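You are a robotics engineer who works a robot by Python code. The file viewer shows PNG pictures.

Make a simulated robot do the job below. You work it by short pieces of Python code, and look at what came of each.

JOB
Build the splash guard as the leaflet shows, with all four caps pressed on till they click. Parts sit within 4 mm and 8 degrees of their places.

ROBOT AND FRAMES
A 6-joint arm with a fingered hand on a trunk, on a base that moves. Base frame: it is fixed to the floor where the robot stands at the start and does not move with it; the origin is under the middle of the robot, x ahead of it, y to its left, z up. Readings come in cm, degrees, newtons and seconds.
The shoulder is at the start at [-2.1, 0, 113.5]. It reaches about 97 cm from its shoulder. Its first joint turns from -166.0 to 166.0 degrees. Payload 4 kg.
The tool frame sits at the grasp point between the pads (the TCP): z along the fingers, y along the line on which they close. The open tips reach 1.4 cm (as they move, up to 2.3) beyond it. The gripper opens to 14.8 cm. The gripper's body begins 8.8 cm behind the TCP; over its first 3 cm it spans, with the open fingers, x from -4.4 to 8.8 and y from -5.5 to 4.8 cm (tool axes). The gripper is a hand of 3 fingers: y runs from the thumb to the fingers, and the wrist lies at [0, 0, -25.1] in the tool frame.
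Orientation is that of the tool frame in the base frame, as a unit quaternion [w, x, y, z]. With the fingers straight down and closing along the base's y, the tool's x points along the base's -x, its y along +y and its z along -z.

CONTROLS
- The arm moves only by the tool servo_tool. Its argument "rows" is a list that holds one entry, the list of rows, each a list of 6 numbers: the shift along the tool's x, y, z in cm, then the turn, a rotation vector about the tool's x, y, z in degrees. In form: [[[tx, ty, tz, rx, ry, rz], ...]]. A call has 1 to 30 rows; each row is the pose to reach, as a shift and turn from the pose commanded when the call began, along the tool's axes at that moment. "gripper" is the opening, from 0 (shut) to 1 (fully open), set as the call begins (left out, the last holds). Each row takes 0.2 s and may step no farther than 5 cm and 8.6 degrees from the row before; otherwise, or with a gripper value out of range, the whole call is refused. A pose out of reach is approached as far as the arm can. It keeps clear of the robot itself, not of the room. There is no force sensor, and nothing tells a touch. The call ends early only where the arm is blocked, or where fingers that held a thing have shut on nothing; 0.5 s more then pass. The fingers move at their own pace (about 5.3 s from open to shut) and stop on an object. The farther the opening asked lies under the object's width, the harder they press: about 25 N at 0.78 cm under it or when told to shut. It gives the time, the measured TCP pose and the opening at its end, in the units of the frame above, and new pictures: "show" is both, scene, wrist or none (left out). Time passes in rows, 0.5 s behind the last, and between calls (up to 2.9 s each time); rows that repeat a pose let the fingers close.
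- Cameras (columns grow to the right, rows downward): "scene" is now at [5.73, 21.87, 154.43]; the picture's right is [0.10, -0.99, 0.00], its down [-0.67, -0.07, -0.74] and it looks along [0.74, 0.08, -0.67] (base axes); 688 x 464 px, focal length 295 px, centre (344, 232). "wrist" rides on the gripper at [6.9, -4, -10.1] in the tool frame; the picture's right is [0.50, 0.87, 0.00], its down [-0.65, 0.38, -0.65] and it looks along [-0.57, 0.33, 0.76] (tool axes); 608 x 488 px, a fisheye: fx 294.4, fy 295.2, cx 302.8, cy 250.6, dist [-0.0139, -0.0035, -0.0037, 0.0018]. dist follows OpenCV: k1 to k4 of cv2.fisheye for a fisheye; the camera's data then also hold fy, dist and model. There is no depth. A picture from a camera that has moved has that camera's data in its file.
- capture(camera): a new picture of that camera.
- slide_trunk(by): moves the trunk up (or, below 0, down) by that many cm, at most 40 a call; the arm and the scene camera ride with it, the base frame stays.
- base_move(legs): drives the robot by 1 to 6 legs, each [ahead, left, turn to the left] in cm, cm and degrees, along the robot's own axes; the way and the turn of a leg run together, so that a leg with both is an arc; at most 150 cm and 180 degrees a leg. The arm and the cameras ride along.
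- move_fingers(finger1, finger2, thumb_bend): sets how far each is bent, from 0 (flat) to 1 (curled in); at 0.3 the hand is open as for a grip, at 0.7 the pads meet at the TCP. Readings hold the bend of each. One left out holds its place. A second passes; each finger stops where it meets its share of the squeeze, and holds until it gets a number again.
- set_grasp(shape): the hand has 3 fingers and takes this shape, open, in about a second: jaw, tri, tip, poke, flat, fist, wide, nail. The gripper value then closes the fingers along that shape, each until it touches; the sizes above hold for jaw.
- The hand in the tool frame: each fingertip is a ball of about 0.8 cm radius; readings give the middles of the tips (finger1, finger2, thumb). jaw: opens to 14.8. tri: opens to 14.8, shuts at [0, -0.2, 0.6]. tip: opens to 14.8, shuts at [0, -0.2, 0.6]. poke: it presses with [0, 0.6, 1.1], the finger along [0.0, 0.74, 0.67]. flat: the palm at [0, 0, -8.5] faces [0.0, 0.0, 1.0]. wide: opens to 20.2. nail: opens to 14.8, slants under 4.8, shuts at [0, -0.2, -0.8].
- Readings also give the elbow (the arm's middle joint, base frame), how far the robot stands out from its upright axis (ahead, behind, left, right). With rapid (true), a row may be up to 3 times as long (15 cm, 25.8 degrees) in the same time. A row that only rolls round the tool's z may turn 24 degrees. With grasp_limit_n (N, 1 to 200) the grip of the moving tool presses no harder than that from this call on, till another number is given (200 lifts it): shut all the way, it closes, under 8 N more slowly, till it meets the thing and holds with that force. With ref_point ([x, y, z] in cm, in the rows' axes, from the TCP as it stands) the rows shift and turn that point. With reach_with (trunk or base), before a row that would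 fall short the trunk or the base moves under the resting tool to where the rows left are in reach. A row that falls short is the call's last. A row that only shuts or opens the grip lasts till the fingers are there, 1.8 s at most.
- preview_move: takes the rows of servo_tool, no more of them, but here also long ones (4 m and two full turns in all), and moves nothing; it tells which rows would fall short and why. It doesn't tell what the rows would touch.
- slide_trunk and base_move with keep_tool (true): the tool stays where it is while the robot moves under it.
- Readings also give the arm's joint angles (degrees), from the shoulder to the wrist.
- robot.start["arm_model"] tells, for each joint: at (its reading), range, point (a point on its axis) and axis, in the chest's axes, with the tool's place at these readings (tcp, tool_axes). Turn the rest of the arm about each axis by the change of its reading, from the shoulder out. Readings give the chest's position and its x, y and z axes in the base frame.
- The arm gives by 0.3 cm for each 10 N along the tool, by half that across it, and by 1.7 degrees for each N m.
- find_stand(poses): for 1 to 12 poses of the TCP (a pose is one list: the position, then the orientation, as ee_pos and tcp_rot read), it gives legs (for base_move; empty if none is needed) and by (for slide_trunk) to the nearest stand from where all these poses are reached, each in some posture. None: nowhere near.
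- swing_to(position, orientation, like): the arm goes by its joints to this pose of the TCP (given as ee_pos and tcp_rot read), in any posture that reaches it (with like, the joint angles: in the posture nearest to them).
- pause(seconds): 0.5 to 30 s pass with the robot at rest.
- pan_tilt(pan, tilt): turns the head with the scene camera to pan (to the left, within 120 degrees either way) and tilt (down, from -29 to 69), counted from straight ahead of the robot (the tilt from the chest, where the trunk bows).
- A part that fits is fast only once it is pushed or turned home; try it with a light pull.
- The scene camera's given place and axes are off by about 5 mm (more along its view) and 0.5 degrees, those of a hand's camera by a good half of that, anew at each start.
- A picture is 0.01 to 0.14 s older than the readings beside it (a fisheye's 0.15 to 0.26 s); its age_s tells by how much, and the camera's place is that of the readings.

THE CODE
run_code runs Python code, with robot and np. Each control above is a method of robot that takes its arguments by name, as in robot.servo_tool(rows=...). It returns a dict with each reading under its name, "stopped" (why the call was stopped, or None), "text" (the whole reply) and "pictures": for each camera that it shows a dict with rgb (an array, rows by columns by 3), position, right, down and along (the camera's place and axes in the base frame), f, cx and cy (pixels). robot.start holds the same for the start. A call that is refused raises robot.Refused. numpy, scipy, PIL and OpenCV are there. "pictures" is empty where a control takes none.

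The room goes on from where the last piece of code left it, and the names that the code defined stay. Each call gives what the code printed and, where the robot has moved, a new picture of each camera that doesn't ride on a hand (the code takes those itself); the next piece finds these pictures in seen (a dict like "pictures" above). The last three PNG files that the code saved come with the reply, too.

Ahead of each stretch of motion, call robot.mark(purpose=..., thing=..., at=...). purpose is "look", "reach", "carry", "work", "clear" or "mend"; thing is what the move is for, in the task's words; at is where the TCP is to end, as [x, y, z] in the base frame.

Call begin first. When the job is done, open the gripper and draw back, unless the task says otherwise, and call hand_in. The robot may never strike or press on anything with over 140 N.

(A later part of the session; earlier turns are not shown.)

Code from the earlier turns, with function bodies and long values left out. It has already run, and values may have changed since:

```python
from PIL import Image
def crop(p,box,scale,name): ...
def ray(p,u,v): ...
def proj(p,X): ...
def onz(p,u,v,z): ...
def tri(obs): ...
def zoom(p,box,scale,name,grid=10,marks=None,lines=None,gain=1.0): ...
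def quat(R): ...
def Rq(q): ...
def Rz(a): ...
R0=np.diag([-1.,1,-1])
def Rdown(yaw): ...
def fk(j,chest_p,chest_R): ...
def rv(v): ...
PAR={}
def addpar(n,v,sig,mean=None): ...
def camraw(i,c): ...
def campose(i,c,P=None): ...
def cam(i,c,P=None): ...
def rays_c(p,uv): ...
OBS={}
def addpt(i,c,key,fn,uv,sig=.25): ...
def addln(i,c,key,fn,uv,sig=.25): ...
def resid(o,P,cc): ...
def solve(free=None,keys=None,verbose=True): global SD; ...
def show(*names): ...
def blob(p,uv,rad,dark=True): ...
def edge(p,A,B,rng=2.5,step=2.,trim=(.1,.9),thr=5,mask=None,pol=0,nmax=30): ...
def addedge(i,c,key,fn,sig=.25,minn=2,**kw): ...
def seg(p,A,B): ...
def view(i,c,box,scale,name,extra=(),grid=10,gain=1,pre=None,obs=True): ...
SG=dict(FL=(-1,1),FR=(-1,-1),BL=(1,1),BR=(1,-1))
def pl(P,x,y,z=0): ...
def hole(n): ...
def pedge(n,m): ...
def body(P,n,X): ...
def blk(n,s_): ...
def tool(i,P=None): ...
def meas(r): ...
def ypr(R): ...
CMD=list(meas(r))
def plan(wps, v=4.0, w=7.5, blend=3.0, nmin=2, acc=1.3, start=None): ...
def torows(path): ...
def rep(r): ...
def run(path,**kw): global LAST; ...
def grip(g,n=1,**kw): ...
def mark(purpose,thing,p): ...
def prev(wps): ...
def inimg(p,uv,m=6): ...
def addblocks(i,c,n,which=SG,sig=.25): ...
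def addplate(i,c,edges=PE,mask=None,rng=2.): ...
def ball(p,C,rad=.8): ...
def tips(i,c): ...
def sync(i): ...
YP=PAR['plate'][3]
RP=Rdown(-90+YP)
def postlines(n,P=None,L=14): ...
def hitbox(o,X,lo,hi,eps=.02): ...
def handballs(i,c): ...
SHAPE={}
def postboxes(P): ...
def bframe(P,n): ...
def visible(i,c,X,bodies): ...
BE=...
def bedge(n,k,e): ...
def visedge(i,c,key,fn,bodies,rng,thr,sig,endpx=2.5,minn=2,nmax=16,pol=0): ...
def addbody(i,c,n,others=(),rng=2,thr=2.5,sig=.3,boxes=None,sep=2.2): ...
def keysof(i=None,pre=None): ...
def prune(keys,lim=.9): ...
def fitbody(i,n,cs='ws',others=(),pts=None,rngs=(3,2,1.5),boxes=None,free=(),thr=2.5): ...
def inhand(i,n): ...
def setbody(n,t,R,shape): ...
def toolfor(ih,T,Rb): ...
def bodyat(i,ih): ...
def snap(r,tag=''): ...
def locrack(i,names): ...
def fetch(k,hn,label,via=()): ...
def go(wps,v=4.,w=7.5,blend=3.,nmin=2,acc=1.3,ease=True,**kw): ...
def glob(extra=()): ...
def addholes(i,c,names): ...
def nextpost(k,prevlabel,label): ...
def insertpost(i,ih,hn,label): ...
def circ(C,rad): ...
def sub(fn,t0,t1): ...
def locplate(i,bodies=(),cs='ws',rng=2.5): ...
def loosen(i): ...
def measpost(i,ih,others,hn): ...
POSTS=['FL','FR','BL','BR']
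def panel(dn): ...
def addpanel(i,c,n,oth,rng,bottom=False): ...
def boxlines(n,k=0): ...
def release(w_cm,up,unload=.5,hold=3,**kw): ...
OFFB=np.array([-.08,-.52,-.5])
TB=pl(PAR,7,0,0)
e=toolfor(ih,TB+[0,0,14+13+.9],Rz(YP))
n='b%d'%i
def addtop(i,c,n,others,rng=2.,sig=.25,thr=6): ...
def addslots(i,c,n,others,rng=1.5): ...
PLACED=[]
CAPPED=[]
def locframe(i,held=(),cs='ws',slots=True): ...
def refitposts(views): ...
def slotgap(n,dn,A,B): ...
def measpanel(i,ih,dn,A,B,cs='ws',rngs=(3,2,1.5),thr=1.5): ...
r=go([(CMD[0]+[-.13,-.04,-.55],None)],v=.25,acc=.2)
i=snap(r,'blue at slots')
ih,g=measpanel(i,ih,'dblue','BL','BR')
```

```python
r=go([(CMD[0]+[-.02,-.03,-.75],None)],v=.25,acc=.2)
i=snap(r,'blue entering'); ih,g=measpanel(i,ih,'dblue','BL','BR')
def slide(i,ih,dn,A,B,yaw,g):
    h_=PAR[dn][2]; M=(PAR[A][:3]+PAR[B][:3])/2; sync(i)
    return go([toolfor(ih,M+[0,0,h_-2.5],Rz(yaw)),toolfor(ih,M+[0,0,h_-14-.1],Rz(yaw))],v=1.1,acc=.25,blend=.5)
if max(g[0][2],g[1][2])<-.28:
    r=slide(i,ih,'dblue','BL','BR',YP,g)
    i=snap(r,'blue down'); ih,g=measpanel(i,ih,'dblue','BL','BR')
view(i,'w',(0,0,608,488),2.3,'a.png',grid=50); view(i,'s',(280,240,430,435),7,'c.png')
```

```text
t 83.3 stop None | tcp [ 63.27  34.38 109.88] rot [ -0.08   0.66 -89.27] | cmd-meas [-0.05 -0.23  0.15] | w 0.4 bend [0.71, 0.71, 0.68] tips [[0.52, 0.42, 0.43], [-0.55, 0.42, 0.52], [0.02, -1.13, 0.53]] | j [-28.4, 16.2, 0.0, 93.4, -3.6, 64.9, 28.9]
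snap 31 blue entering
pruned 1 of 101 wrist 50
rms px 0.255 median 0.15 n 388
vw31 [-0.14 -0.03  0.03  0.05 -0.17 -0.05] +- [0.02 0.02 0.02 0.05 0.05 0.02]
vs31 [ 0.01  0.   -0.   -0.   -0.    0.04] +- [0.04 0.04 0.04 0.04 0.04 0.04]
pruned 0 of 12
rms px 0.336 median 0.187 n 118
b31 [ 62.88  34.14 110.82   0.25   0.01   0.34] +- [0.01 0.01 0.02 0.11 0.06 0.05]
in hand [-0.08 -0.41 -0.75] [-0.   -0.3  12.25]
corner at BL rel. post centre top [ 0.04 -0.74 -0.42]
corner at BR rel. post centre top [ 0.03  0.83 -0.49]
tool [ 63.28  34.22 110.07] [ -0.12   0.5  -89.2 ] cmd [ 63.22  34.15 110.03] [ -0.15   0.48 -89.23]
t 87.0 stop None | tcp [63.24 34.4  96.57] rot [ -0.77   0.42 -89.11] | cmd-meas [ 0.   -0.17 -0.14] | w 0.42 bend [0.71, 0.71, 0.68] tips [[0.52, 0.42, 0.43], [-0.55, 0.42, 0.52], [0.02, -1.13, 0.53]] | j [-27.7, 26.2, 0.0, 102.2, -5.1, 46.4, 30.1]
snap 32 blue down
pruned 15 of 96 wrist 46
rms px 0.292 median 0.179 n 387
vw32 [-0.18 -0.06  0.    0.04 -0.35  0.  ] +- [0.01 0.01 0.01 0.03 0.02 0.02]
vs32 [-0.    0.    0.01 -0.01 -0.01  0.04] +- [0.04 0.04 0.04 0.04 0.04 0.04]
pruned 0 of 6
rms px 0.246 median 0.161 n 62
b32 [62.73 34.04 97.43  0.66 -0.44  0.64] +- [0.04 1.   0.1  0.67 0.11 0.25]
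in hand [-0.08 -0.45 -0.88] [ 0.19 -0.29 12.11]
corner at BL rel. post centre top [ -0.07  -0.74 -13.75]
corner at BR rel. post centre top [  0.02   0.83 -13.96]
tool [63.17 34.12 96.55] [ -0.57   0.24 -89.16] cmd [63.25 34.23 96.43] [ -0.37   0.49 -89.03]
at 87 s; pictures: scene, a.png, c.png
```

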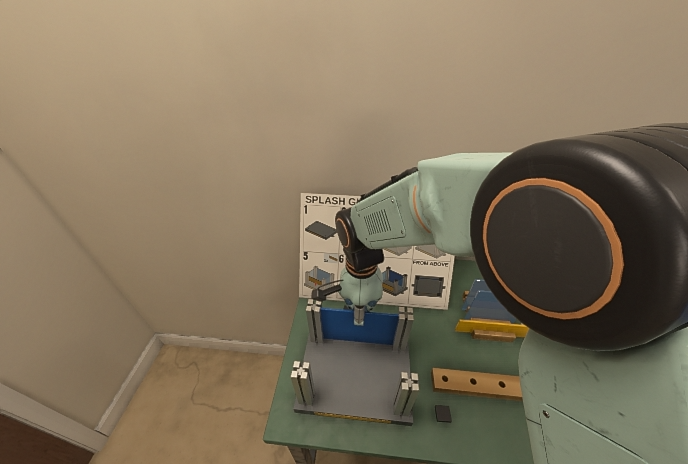

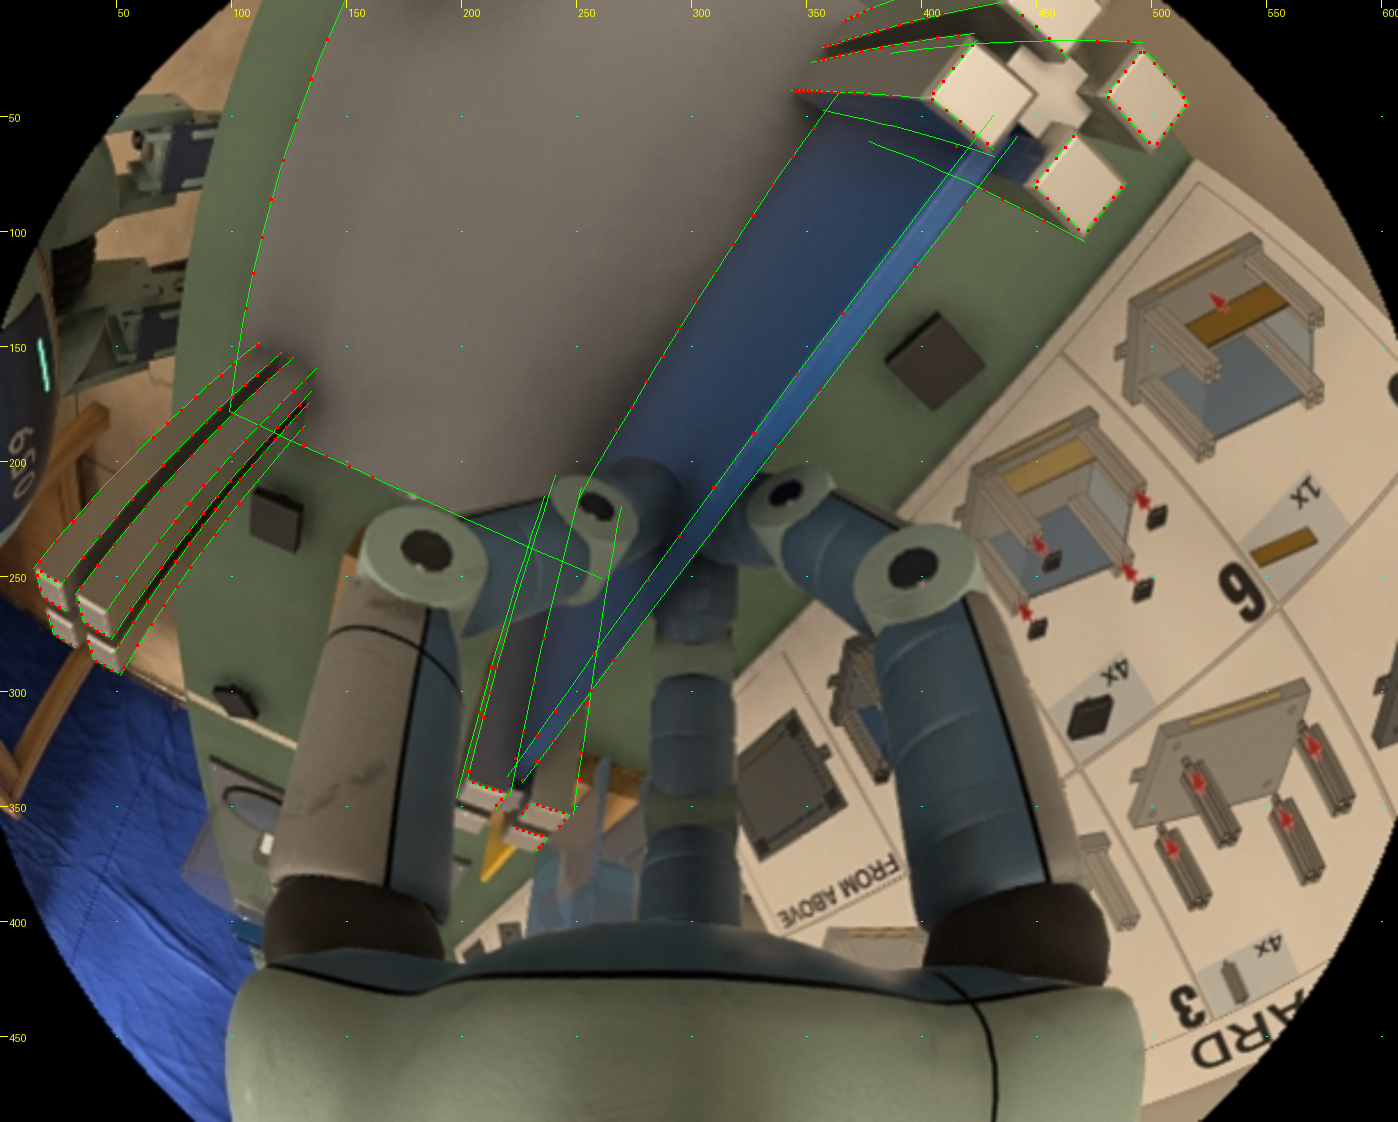

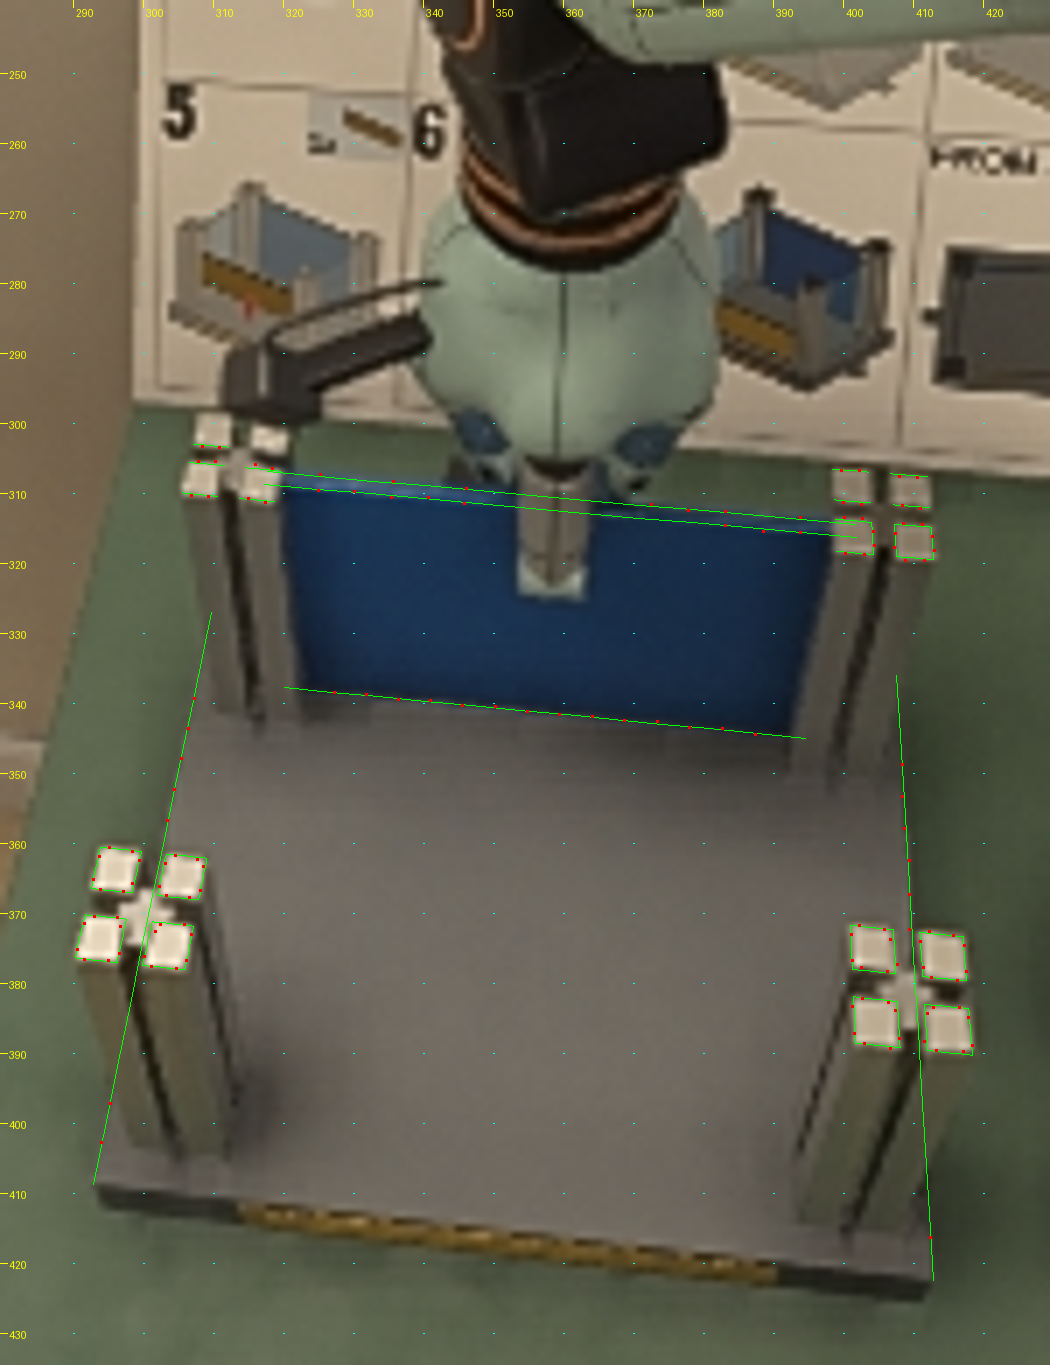

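```python
mark('clear','blue back panel',[CMD[0][0],CMD[0][1],101.5])
setbody('Pblue',pl(PAR,7,0,13),Rz(YP),panel('dblue')); PLACED.append('Pblue')
def topanel(k,label,z=102.):
    tgt=PAR[k][:3]-RP@OFFB
    r=go([(CMD[0]+[0,0,.1],None)],nmin=2,ease=False,gripper=2.2/14.8); assert r['grip_width']>1.8
    mark('reach',label,tgt)
    return go([([CMD[0][0],CMD[0][1],z+.5],None),([tgt[0],tgt[1]+1,z],RP),(tgt+[0,0,2.7],RP)],acc=1.,v=3.5,blend=2.5)
r=topanel('k1','clear side panel 1')
i=snap(r,'over k1'); loosen(i)
def locpanels(i,names):
    for g in (3,2,1.25):
        for n in names:
            addpanel(i,'w',n,[],g)
            for j,e in enumerate(BE):
                if e[0][2]==0: OBS.pop((i,'w','%s_0_%d'%(n,j)),None)
        solve(['vw%d'%i],keysof(i))
    show('vw%d'%i); print([inhand(i,n)[0] for n in names],tool(i)[0],ypr(tool(i)[1]))
locpanels(i,['k1','k2','yel'])
view(i,'w',(130,0,520,340),3.6,'a.png',extra=tips(i,'w'))
```

```text
t 88.2 stop None | tcp [63.26 34.3  96.34] rot [ -0.77   0.42 -89.11] | cmd-meas [-0.01 -0.07  0.19] | w 2.3 bend [0.64, 0.64, 0.64] tips [[1.57, 0.96, 0.61], [-1.57, 1.02, 0.63], [-0.02, -1.88, 0.58]] | j [-27.6, 26.3, 0.0, 102.2, -5.1, 46.3, 30.1]
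t 91.9 stop None | tcp [73.4  -0.12 97.4 ] rot [ -0.23   0.11 -89.69] | cmd-meas [0.14 0.05 0.1 ] | w 2.28 bend [0.64, 0.64, 0.64] tips [[1.57, 0.96, 0.61], [-1.57, 1.02, 0.63], [-0.02, -1.88, 0.58]] | j [12.2, 32.0, 0.0, 88.0, 1.3, 53.2, -13.4]
snap 33 over k1
rms px 0.291 median 0.132 n 71
rms px 0.281 median 0.134 n 71
rms px 0.282 median 0.132 n 72
vw33 [0.05 0.   0.02 0.04 0.14 0.05] +- [0.02 0.02 0.02 0.07 0.06 0.05]
[array([ 0.07, -0.49,  2.3 ]), array([0.12, 2.91, 2.27]), array([ 0.14, -3.89, 10.31])] [73.52 -0.22 97.6 ] [ -0.31   0.33 -89.61]
at 92 s; pictures: scene, a.png
```

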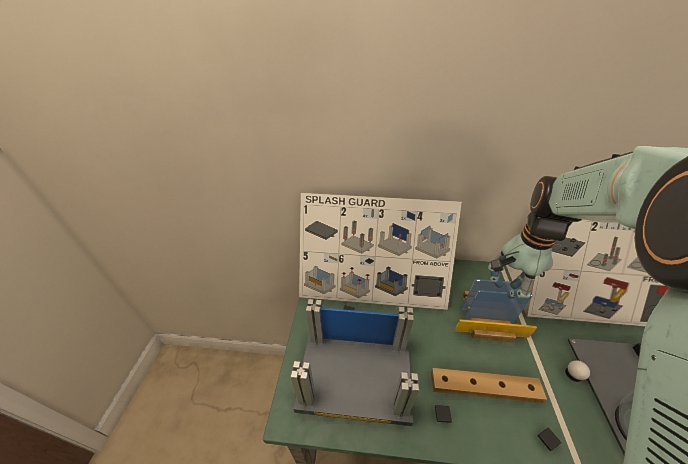

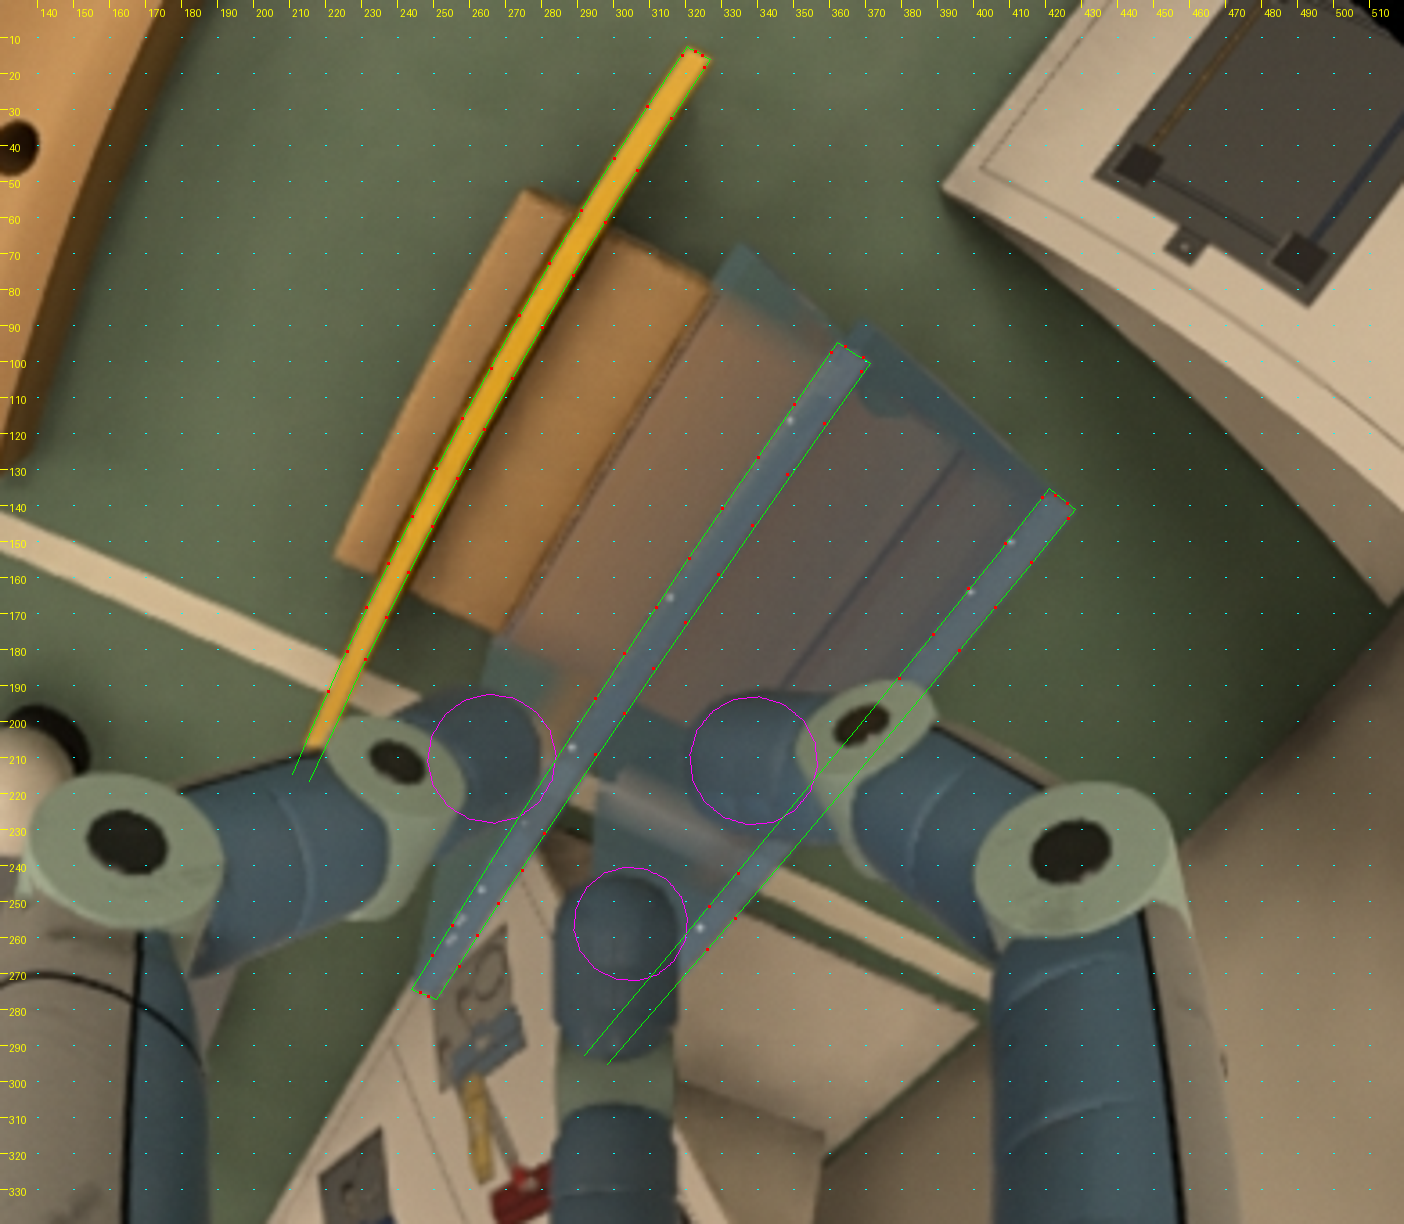

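```python
ih_pan=inhand(30,'b30')
def carrypanel(i,k,dn,A,B,yaw,label,dx=0.):
    sync(i); tgt=PAR[k][:3]-RP@(OFFB+[dx,0,0]); h_=PAR[dn][2]
    r=go([(tgt,RP)],v=1.,acc=.5,ease=False)
    r=grip(0,n=1,grasp_limit_n=25); assert .25<r['grip_width']<1.5
    M=(PAR[A][:3]+PAR[B][:3])/2; ihp=(ih_pan[0]+[dx,0,0],ih_pan[1])
    e=toolfor(ihp,M+[0,0,h_+.7],Rz(yaw)); mark('carry',label,e[0]-[0,0,14.7])
    z=e[0][2]+1.8
    path=plan([([tgt[0],tgt[1],z],None),([e[0][0],e[0][1],z],e[1]),e],v=3.2,acc=.6,blend=3.)
    pe,Re=path[-1]; path=path[:-1]+[(pe+.2*(path[-2][0]-pe),Re),(pe,Re)]
    print(len(path)); return run(path)
r=carrypanel(i,'k1','dclr','FL','BL',YP+90,'clear side panel 1 between the left posts')
i=snap(r,'k1 over left')
ih,g=measpanel(i,ih_pan,'dclr','FL','BL',rngs=(5,4,3,2,1.5),thr=1.2)
view(i,'w',(150,0,500,340),4,'a.png'); view(i,'s',(240,240,430,435),7,'c.png')
```

```text
t 93.2 stop None | tcp [73.4   0.13 94.79] rot [  0.12  -0.34 -89.53] | cmd-meas [ 0.14 -0.2   0.01] | w 2.28 bend [0.64, 0.64, 0.64] tips [[1.57, 0.96, 0.61], [-1.57, 1.02, 0.63], [-0.02, -1.88, 0.58]] | j [12.1, 34.0, 0.0, 89.5, 2.2, 49.4, -14.0]
t 94.9 stop None | tcp [73.51  0.04 94.65] rot [  0.12  -0.34 -89.53] | cmd-meas [ 0.03 -0.12  0.15] | w 0.63 bend [0.71, 0.71, 0.68] tips [[0.58, 0.5, 0.35], [-0.4, 0.51, 0.48], [0.02, -0.95, 0.53]] | j [12.1, 34.2, 0.0, 89.2, 2.1, 49.5, -13.9]
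28
t 100.7 stop None | tcp [ 55.51  44.57 111.09] rot [-0.37 -1.11  0.96] | cmd-meas [ 0.21 -0.06  0.13] | w 0.57 bend [0.71, 0.71, 0.68] tips [[0.51, 0.44, 0.28], [-0.53, 0.37, 0.45], [0.02, -0.95, 0.53]] | j [-44.4, 15.0, 0.0, 94.8, -6.5, 64.9, -44.2]
snap 34 k1 over left
pruned 0 of 97 wrist 54
rms px 0.298 median 0.186 n 358
vw34 [-0.12 -0.25  0.05  0.14  0.19 -0.03] +- [0.02 0.02 0.01 0.04 0.04 0.02]
vs34 [-0.01  0.02  0.01 -0.01  0.    0.01] +- [0.04 0.04 0.04 0.04 0.04 0.05]
pruned 1 of 12
rms px 0.328 median 0.212 n 106
b34 [ 55.53  43.97 111.98   0.18  -0.09  89.38] +- [0.01 0.01 0.02 0.06 0.09 0.06]
in hand [-0.08 -0.36 -0.78] [ 0.06 -0.23 12.22]
corner at FL rel. post centre top [0.51 0.01 0.68]
corner at BL rel. post centre top [-1.01 -0.21  0.71]
tool [ 55.46  44.31 111.2 ] [-0.36 -0.7   0.95] cmd [ 55.71  44.5  111.22] [-0.52 -0.43  1.02]
at 101 s; pictures: scene, a.png, c.png
```

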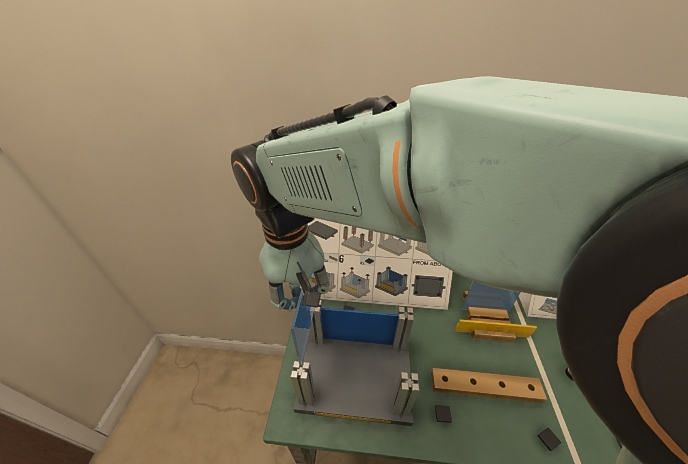

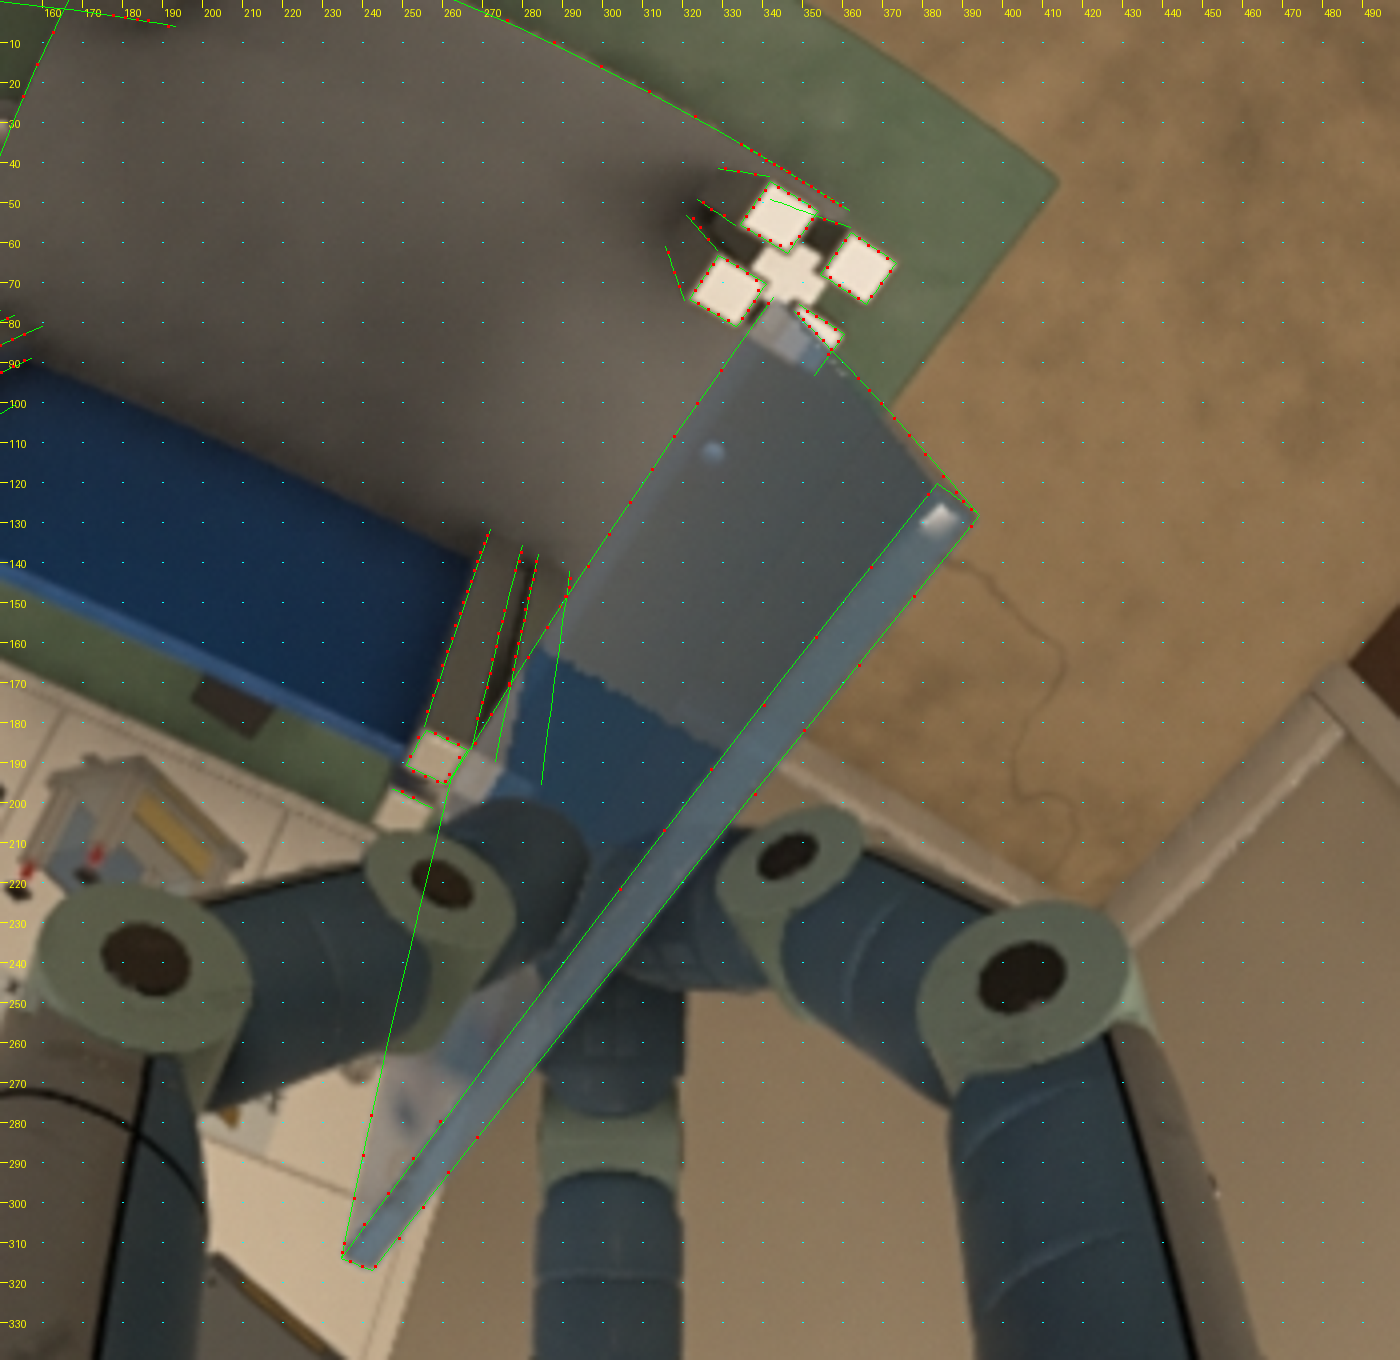

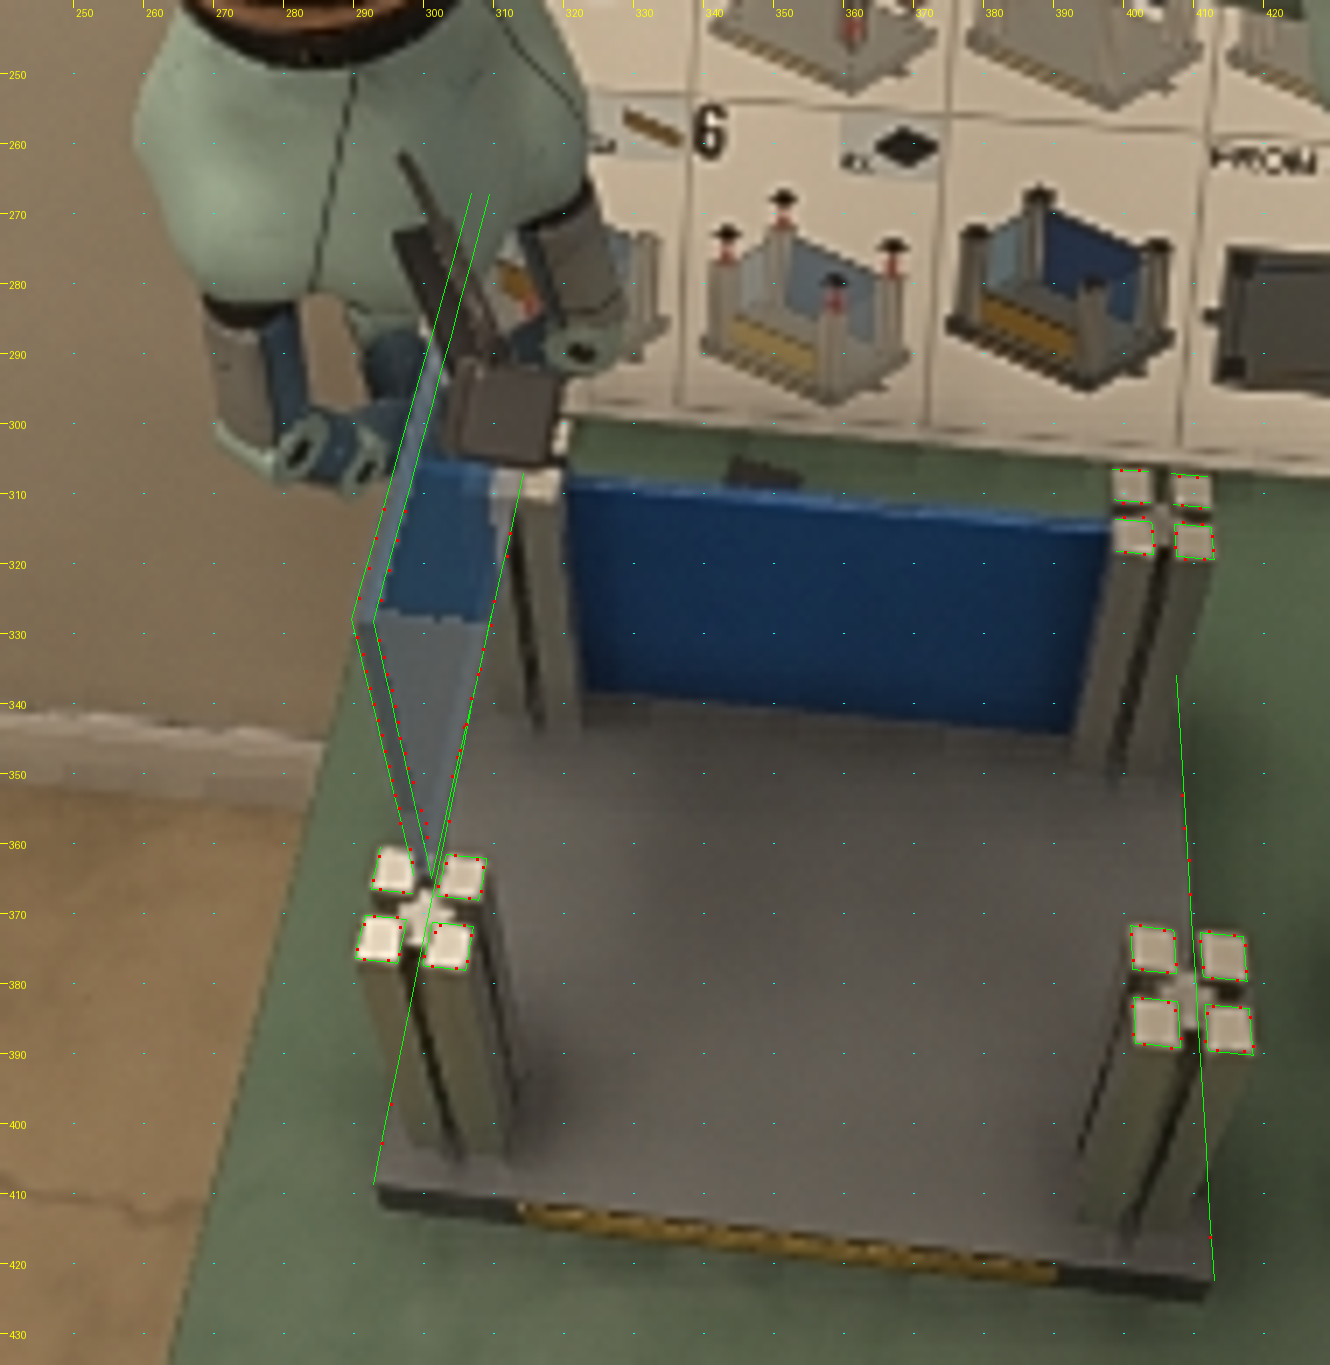

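```python
def lineup(i,ih,dn,A,B,yaw,z=.28,full=False):
    h_=PAR[dn][2]; M=(PAR[A][:3]+PAR[B][:3])/2; sync(i); n='b%d'%i
    d=PAR[B][:3]-PAR[A][:3]; y=np.degrees(np.arctan2(d[1],d[0]))+90; y=yaw+((y-yaw+90)%180-90)
    q=PAR[n]; Rb=(np.eye(3) if full or np.hypot(q[3],q[4])>.6 else rv([q[3],q[4],0]))@Rz(y)
    return go([toolfor(ih,M+[0,0,z]+Rb@[0,0,h_],Rb)],v=.25,acc=.2,w=1.)
def offs(g,yaw):
    a=0 if abs(((yaw-YP+90)%180)-90)<45 else 1
    return np.array([g[0][a],g[1][a],(g[0][1-a]+g[1][1-a])/2])
def insertpanel(i,ih,dn,A,B,yaw,thr=1.2):
    r=lineup(i,ih,dn,A,B,yaw); i=snap(r,'at slots'); ih,g=measpanel(i,ih,dn,A,B,thr=thr); o=offs(g,yaw); print('OFF',o)
    if np.abs(o[:2]).max()>.14 or abs(o[2])>.17: print('CHECK'); return i,ih,False
    m=Rz(yaw)@[(o[0]+o[1])/2,0,0]*0; d=-(g[0]+g[1])/2; d=Rz(YP)@d
    r=go([(CMD[0]+[d[0]*.8,d[1]*.8,-.12],None),(CMD[0]+[d[0]*.8,d[1]*.8,d[2]-.45],None)],v=.25,acc=.2,blend=.05)
    i=snap(r,'entering'); ih,g=measpanel(i,ih,dn,A,B,thr=thr)
    if max(g[0][2],g[1][2])>-.28: print('CHECK'); return i,ih,False
    r=slide(i,ih,dn,A,B,yaw,g); i=snap(r,'down'); ih2,g=measpanel(i,ih,dn,A,B,thr=thr)
    return i,ih,True
i,ih,ok=insertpanel(i,ih,'dclr','FL','BL',YP+90)
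view(i,'w',(0,0,608,488),2.3,'a.png',grid=50); view(i,'s',(240,240,430,435),7,'c.png')
```

```text
t 101.9 stop None | tcp [ 55.75  44.72 110.78] rot [-0.34 -1.    1.88] | cmd-meas [-0.06 -0.31  0.01] | w 0.6 bend [0.71, 0.71, 0.68] tips [[0.51, 0.44, 0.28], [-0.53, 0.37, 0.45], [0.02, -0.95, 0.53]] | j [-44.4, 15.5, 0.0, 94.8, -6.5, 64.4, -45.0]
snap 35 at slots
pruned 2 of 97 wrist 54
rms px 0.3 median 0.178 n 355
vw35 [-0.24 -0.32  0.14  0.1   0.1   0.03] +- [0.02 0.02 0.01 0.04 0.04 0.02]
vs35 [-0.    0.03 -0.   -0.02  0.   -0.  ] +- [0.04 0.04 0.04 0.04 0.04 0.05]
pruned 2 of 11
rms px 0.304 median 0.209 n 92
b35 [ 55.66  44.1  111.64   0.11   0.37  90.11] +- [0.01 0.02 0.04 0.06 0.3  0.11]
in hand [-0.05 -0.37 -0.85] [ 0.19 -0.26 12.15]
corner at FL rel. post centre top [0.54 0.06 0.39]
corner at BL rel. post centre top [-0.98 -0.01  0.32]
tool [ 55.61  44.47 110.79] [-0.33 -0.7   1.77] cmd [ 55.7   44.41 110.79] [-0.35 -0.71  1.98]
OFF [ 0.06 -0.01 -0.22]
CHECK
at 102 s; pictures: scene, a.png, c.png
```

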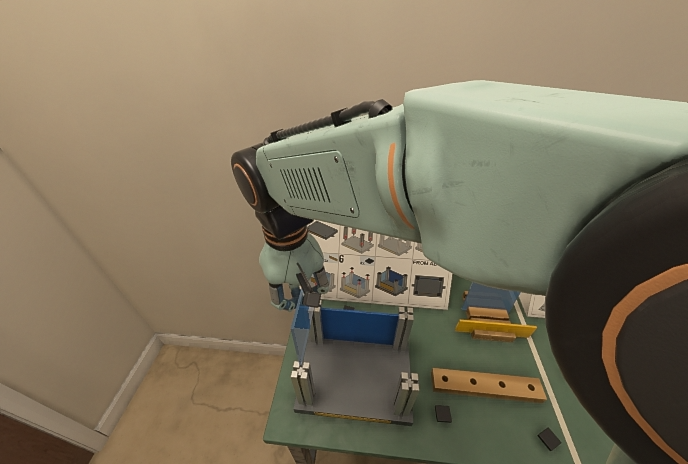

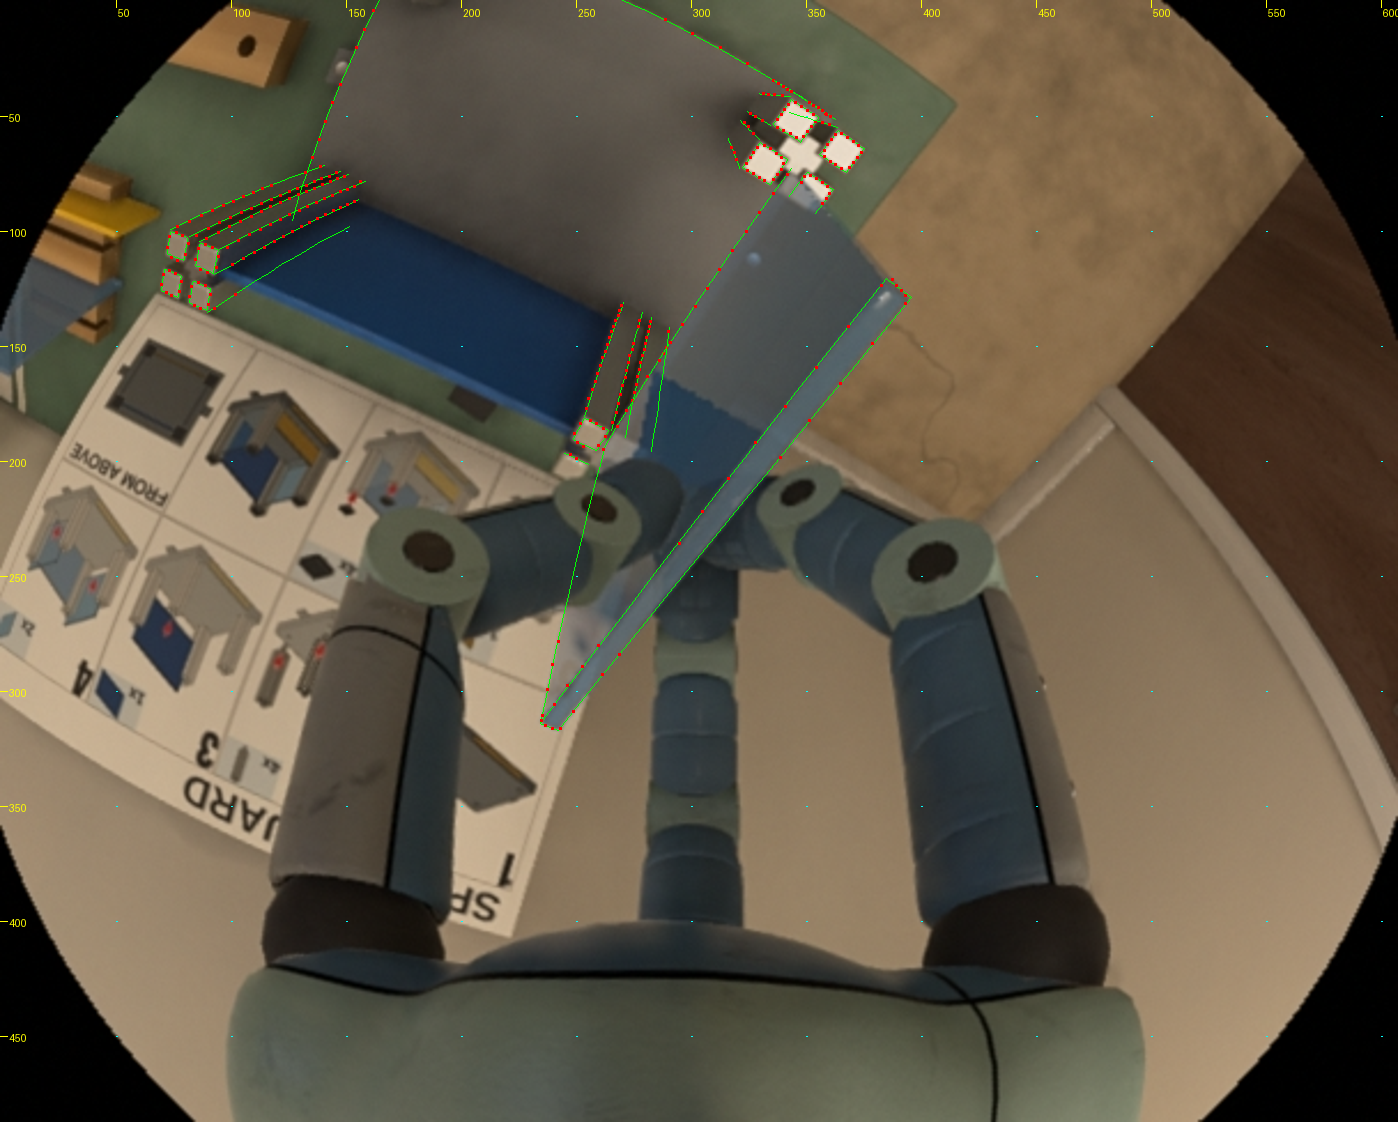

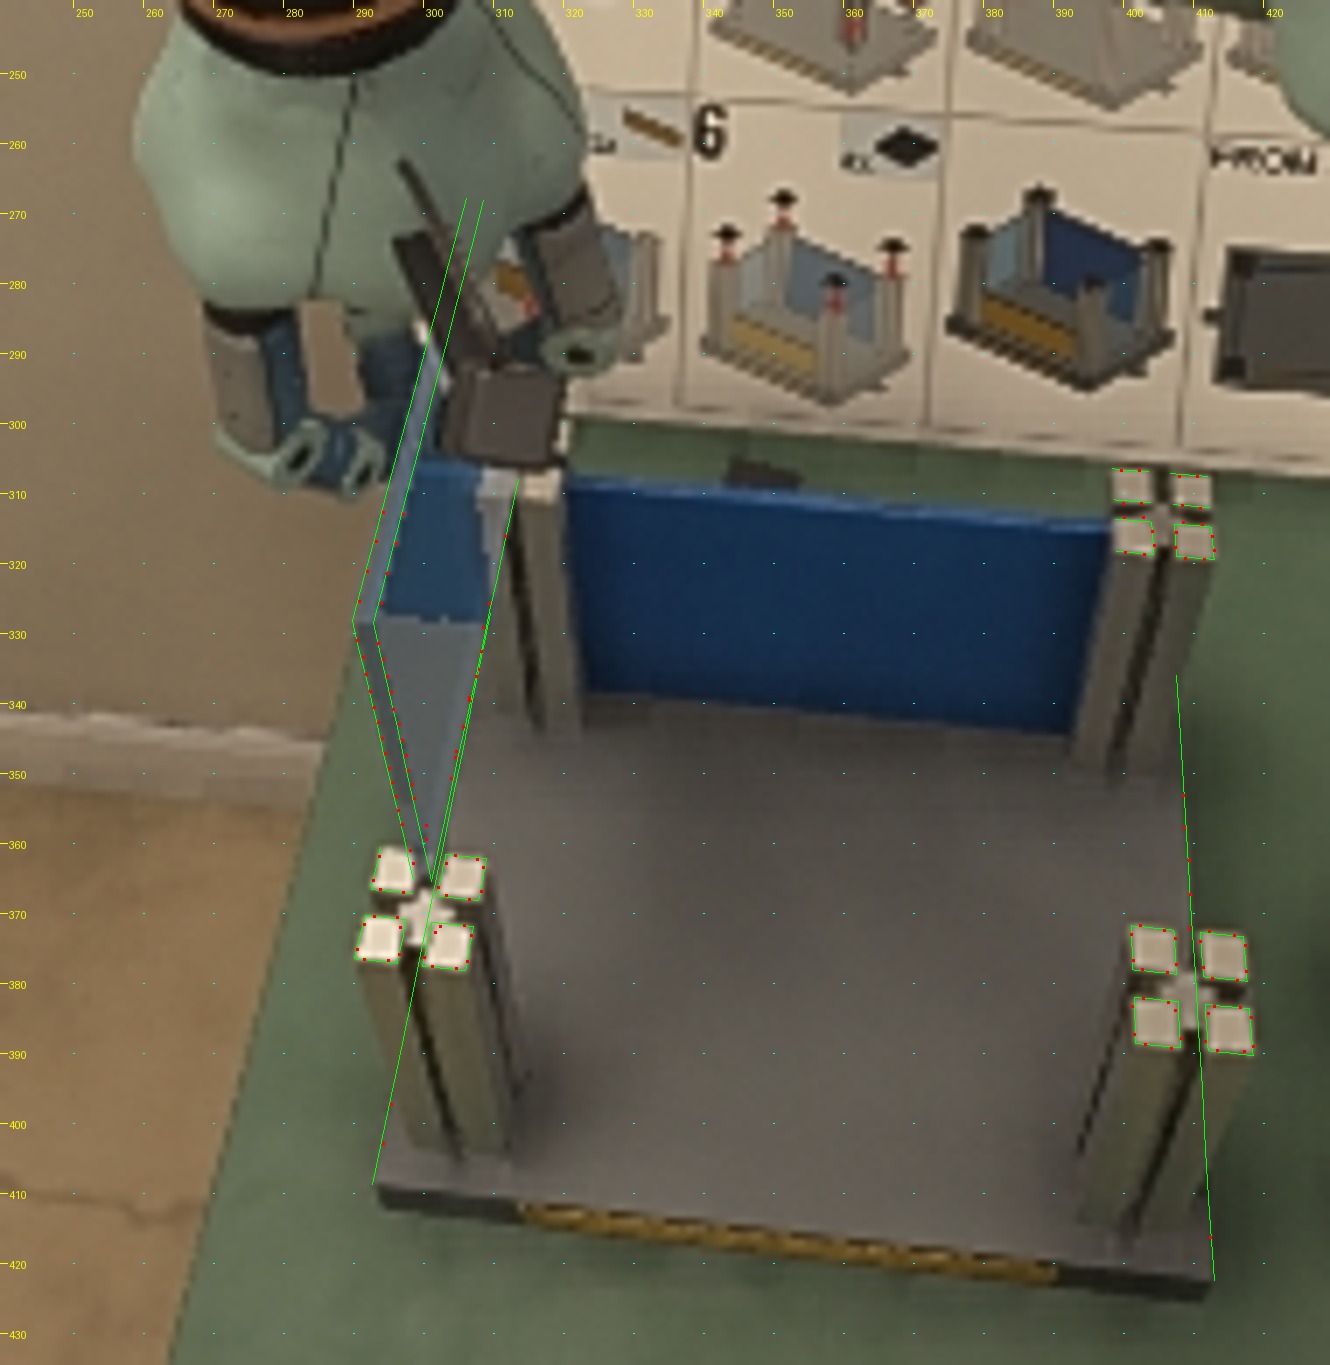

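```python
ih=inhand(34,'b34'); n='b%d'%i; setbody(n,*bodyat(i,ih),panel('dclr')); g=slotgap(n,'dclr','FL','BL')
a=view(i,'w',(315,35,405,140),8,None,extra=boxlines(n),obs=False); b=view(i,'w',(315,35,405,140),8,None,obs=False,gain=1.5)
def side(ims,name):
    W_=sum(m.width for m in ims); o=Image.new('RGB',(W_,max(m.height for m in ims))); x=0
    for m in ims: o.paste(m,(x,0)); x+=m.width
    o.save(name)
side([a,b],'a.png')
side([view(i,'w',(235,160,300,215),11,None,extra=boxlines(n),obs=False),view(i,'w',(235,160,300,215),11,None,obs=False,gain=1.3)],'b.png')
```

```text
corner at FL rel. post centre top [0.66 0.08 0.26]
corner at BL rel. post centre top [-0.85  0.04  0.29]
at 102 s; pictures: a.png, b.png
```

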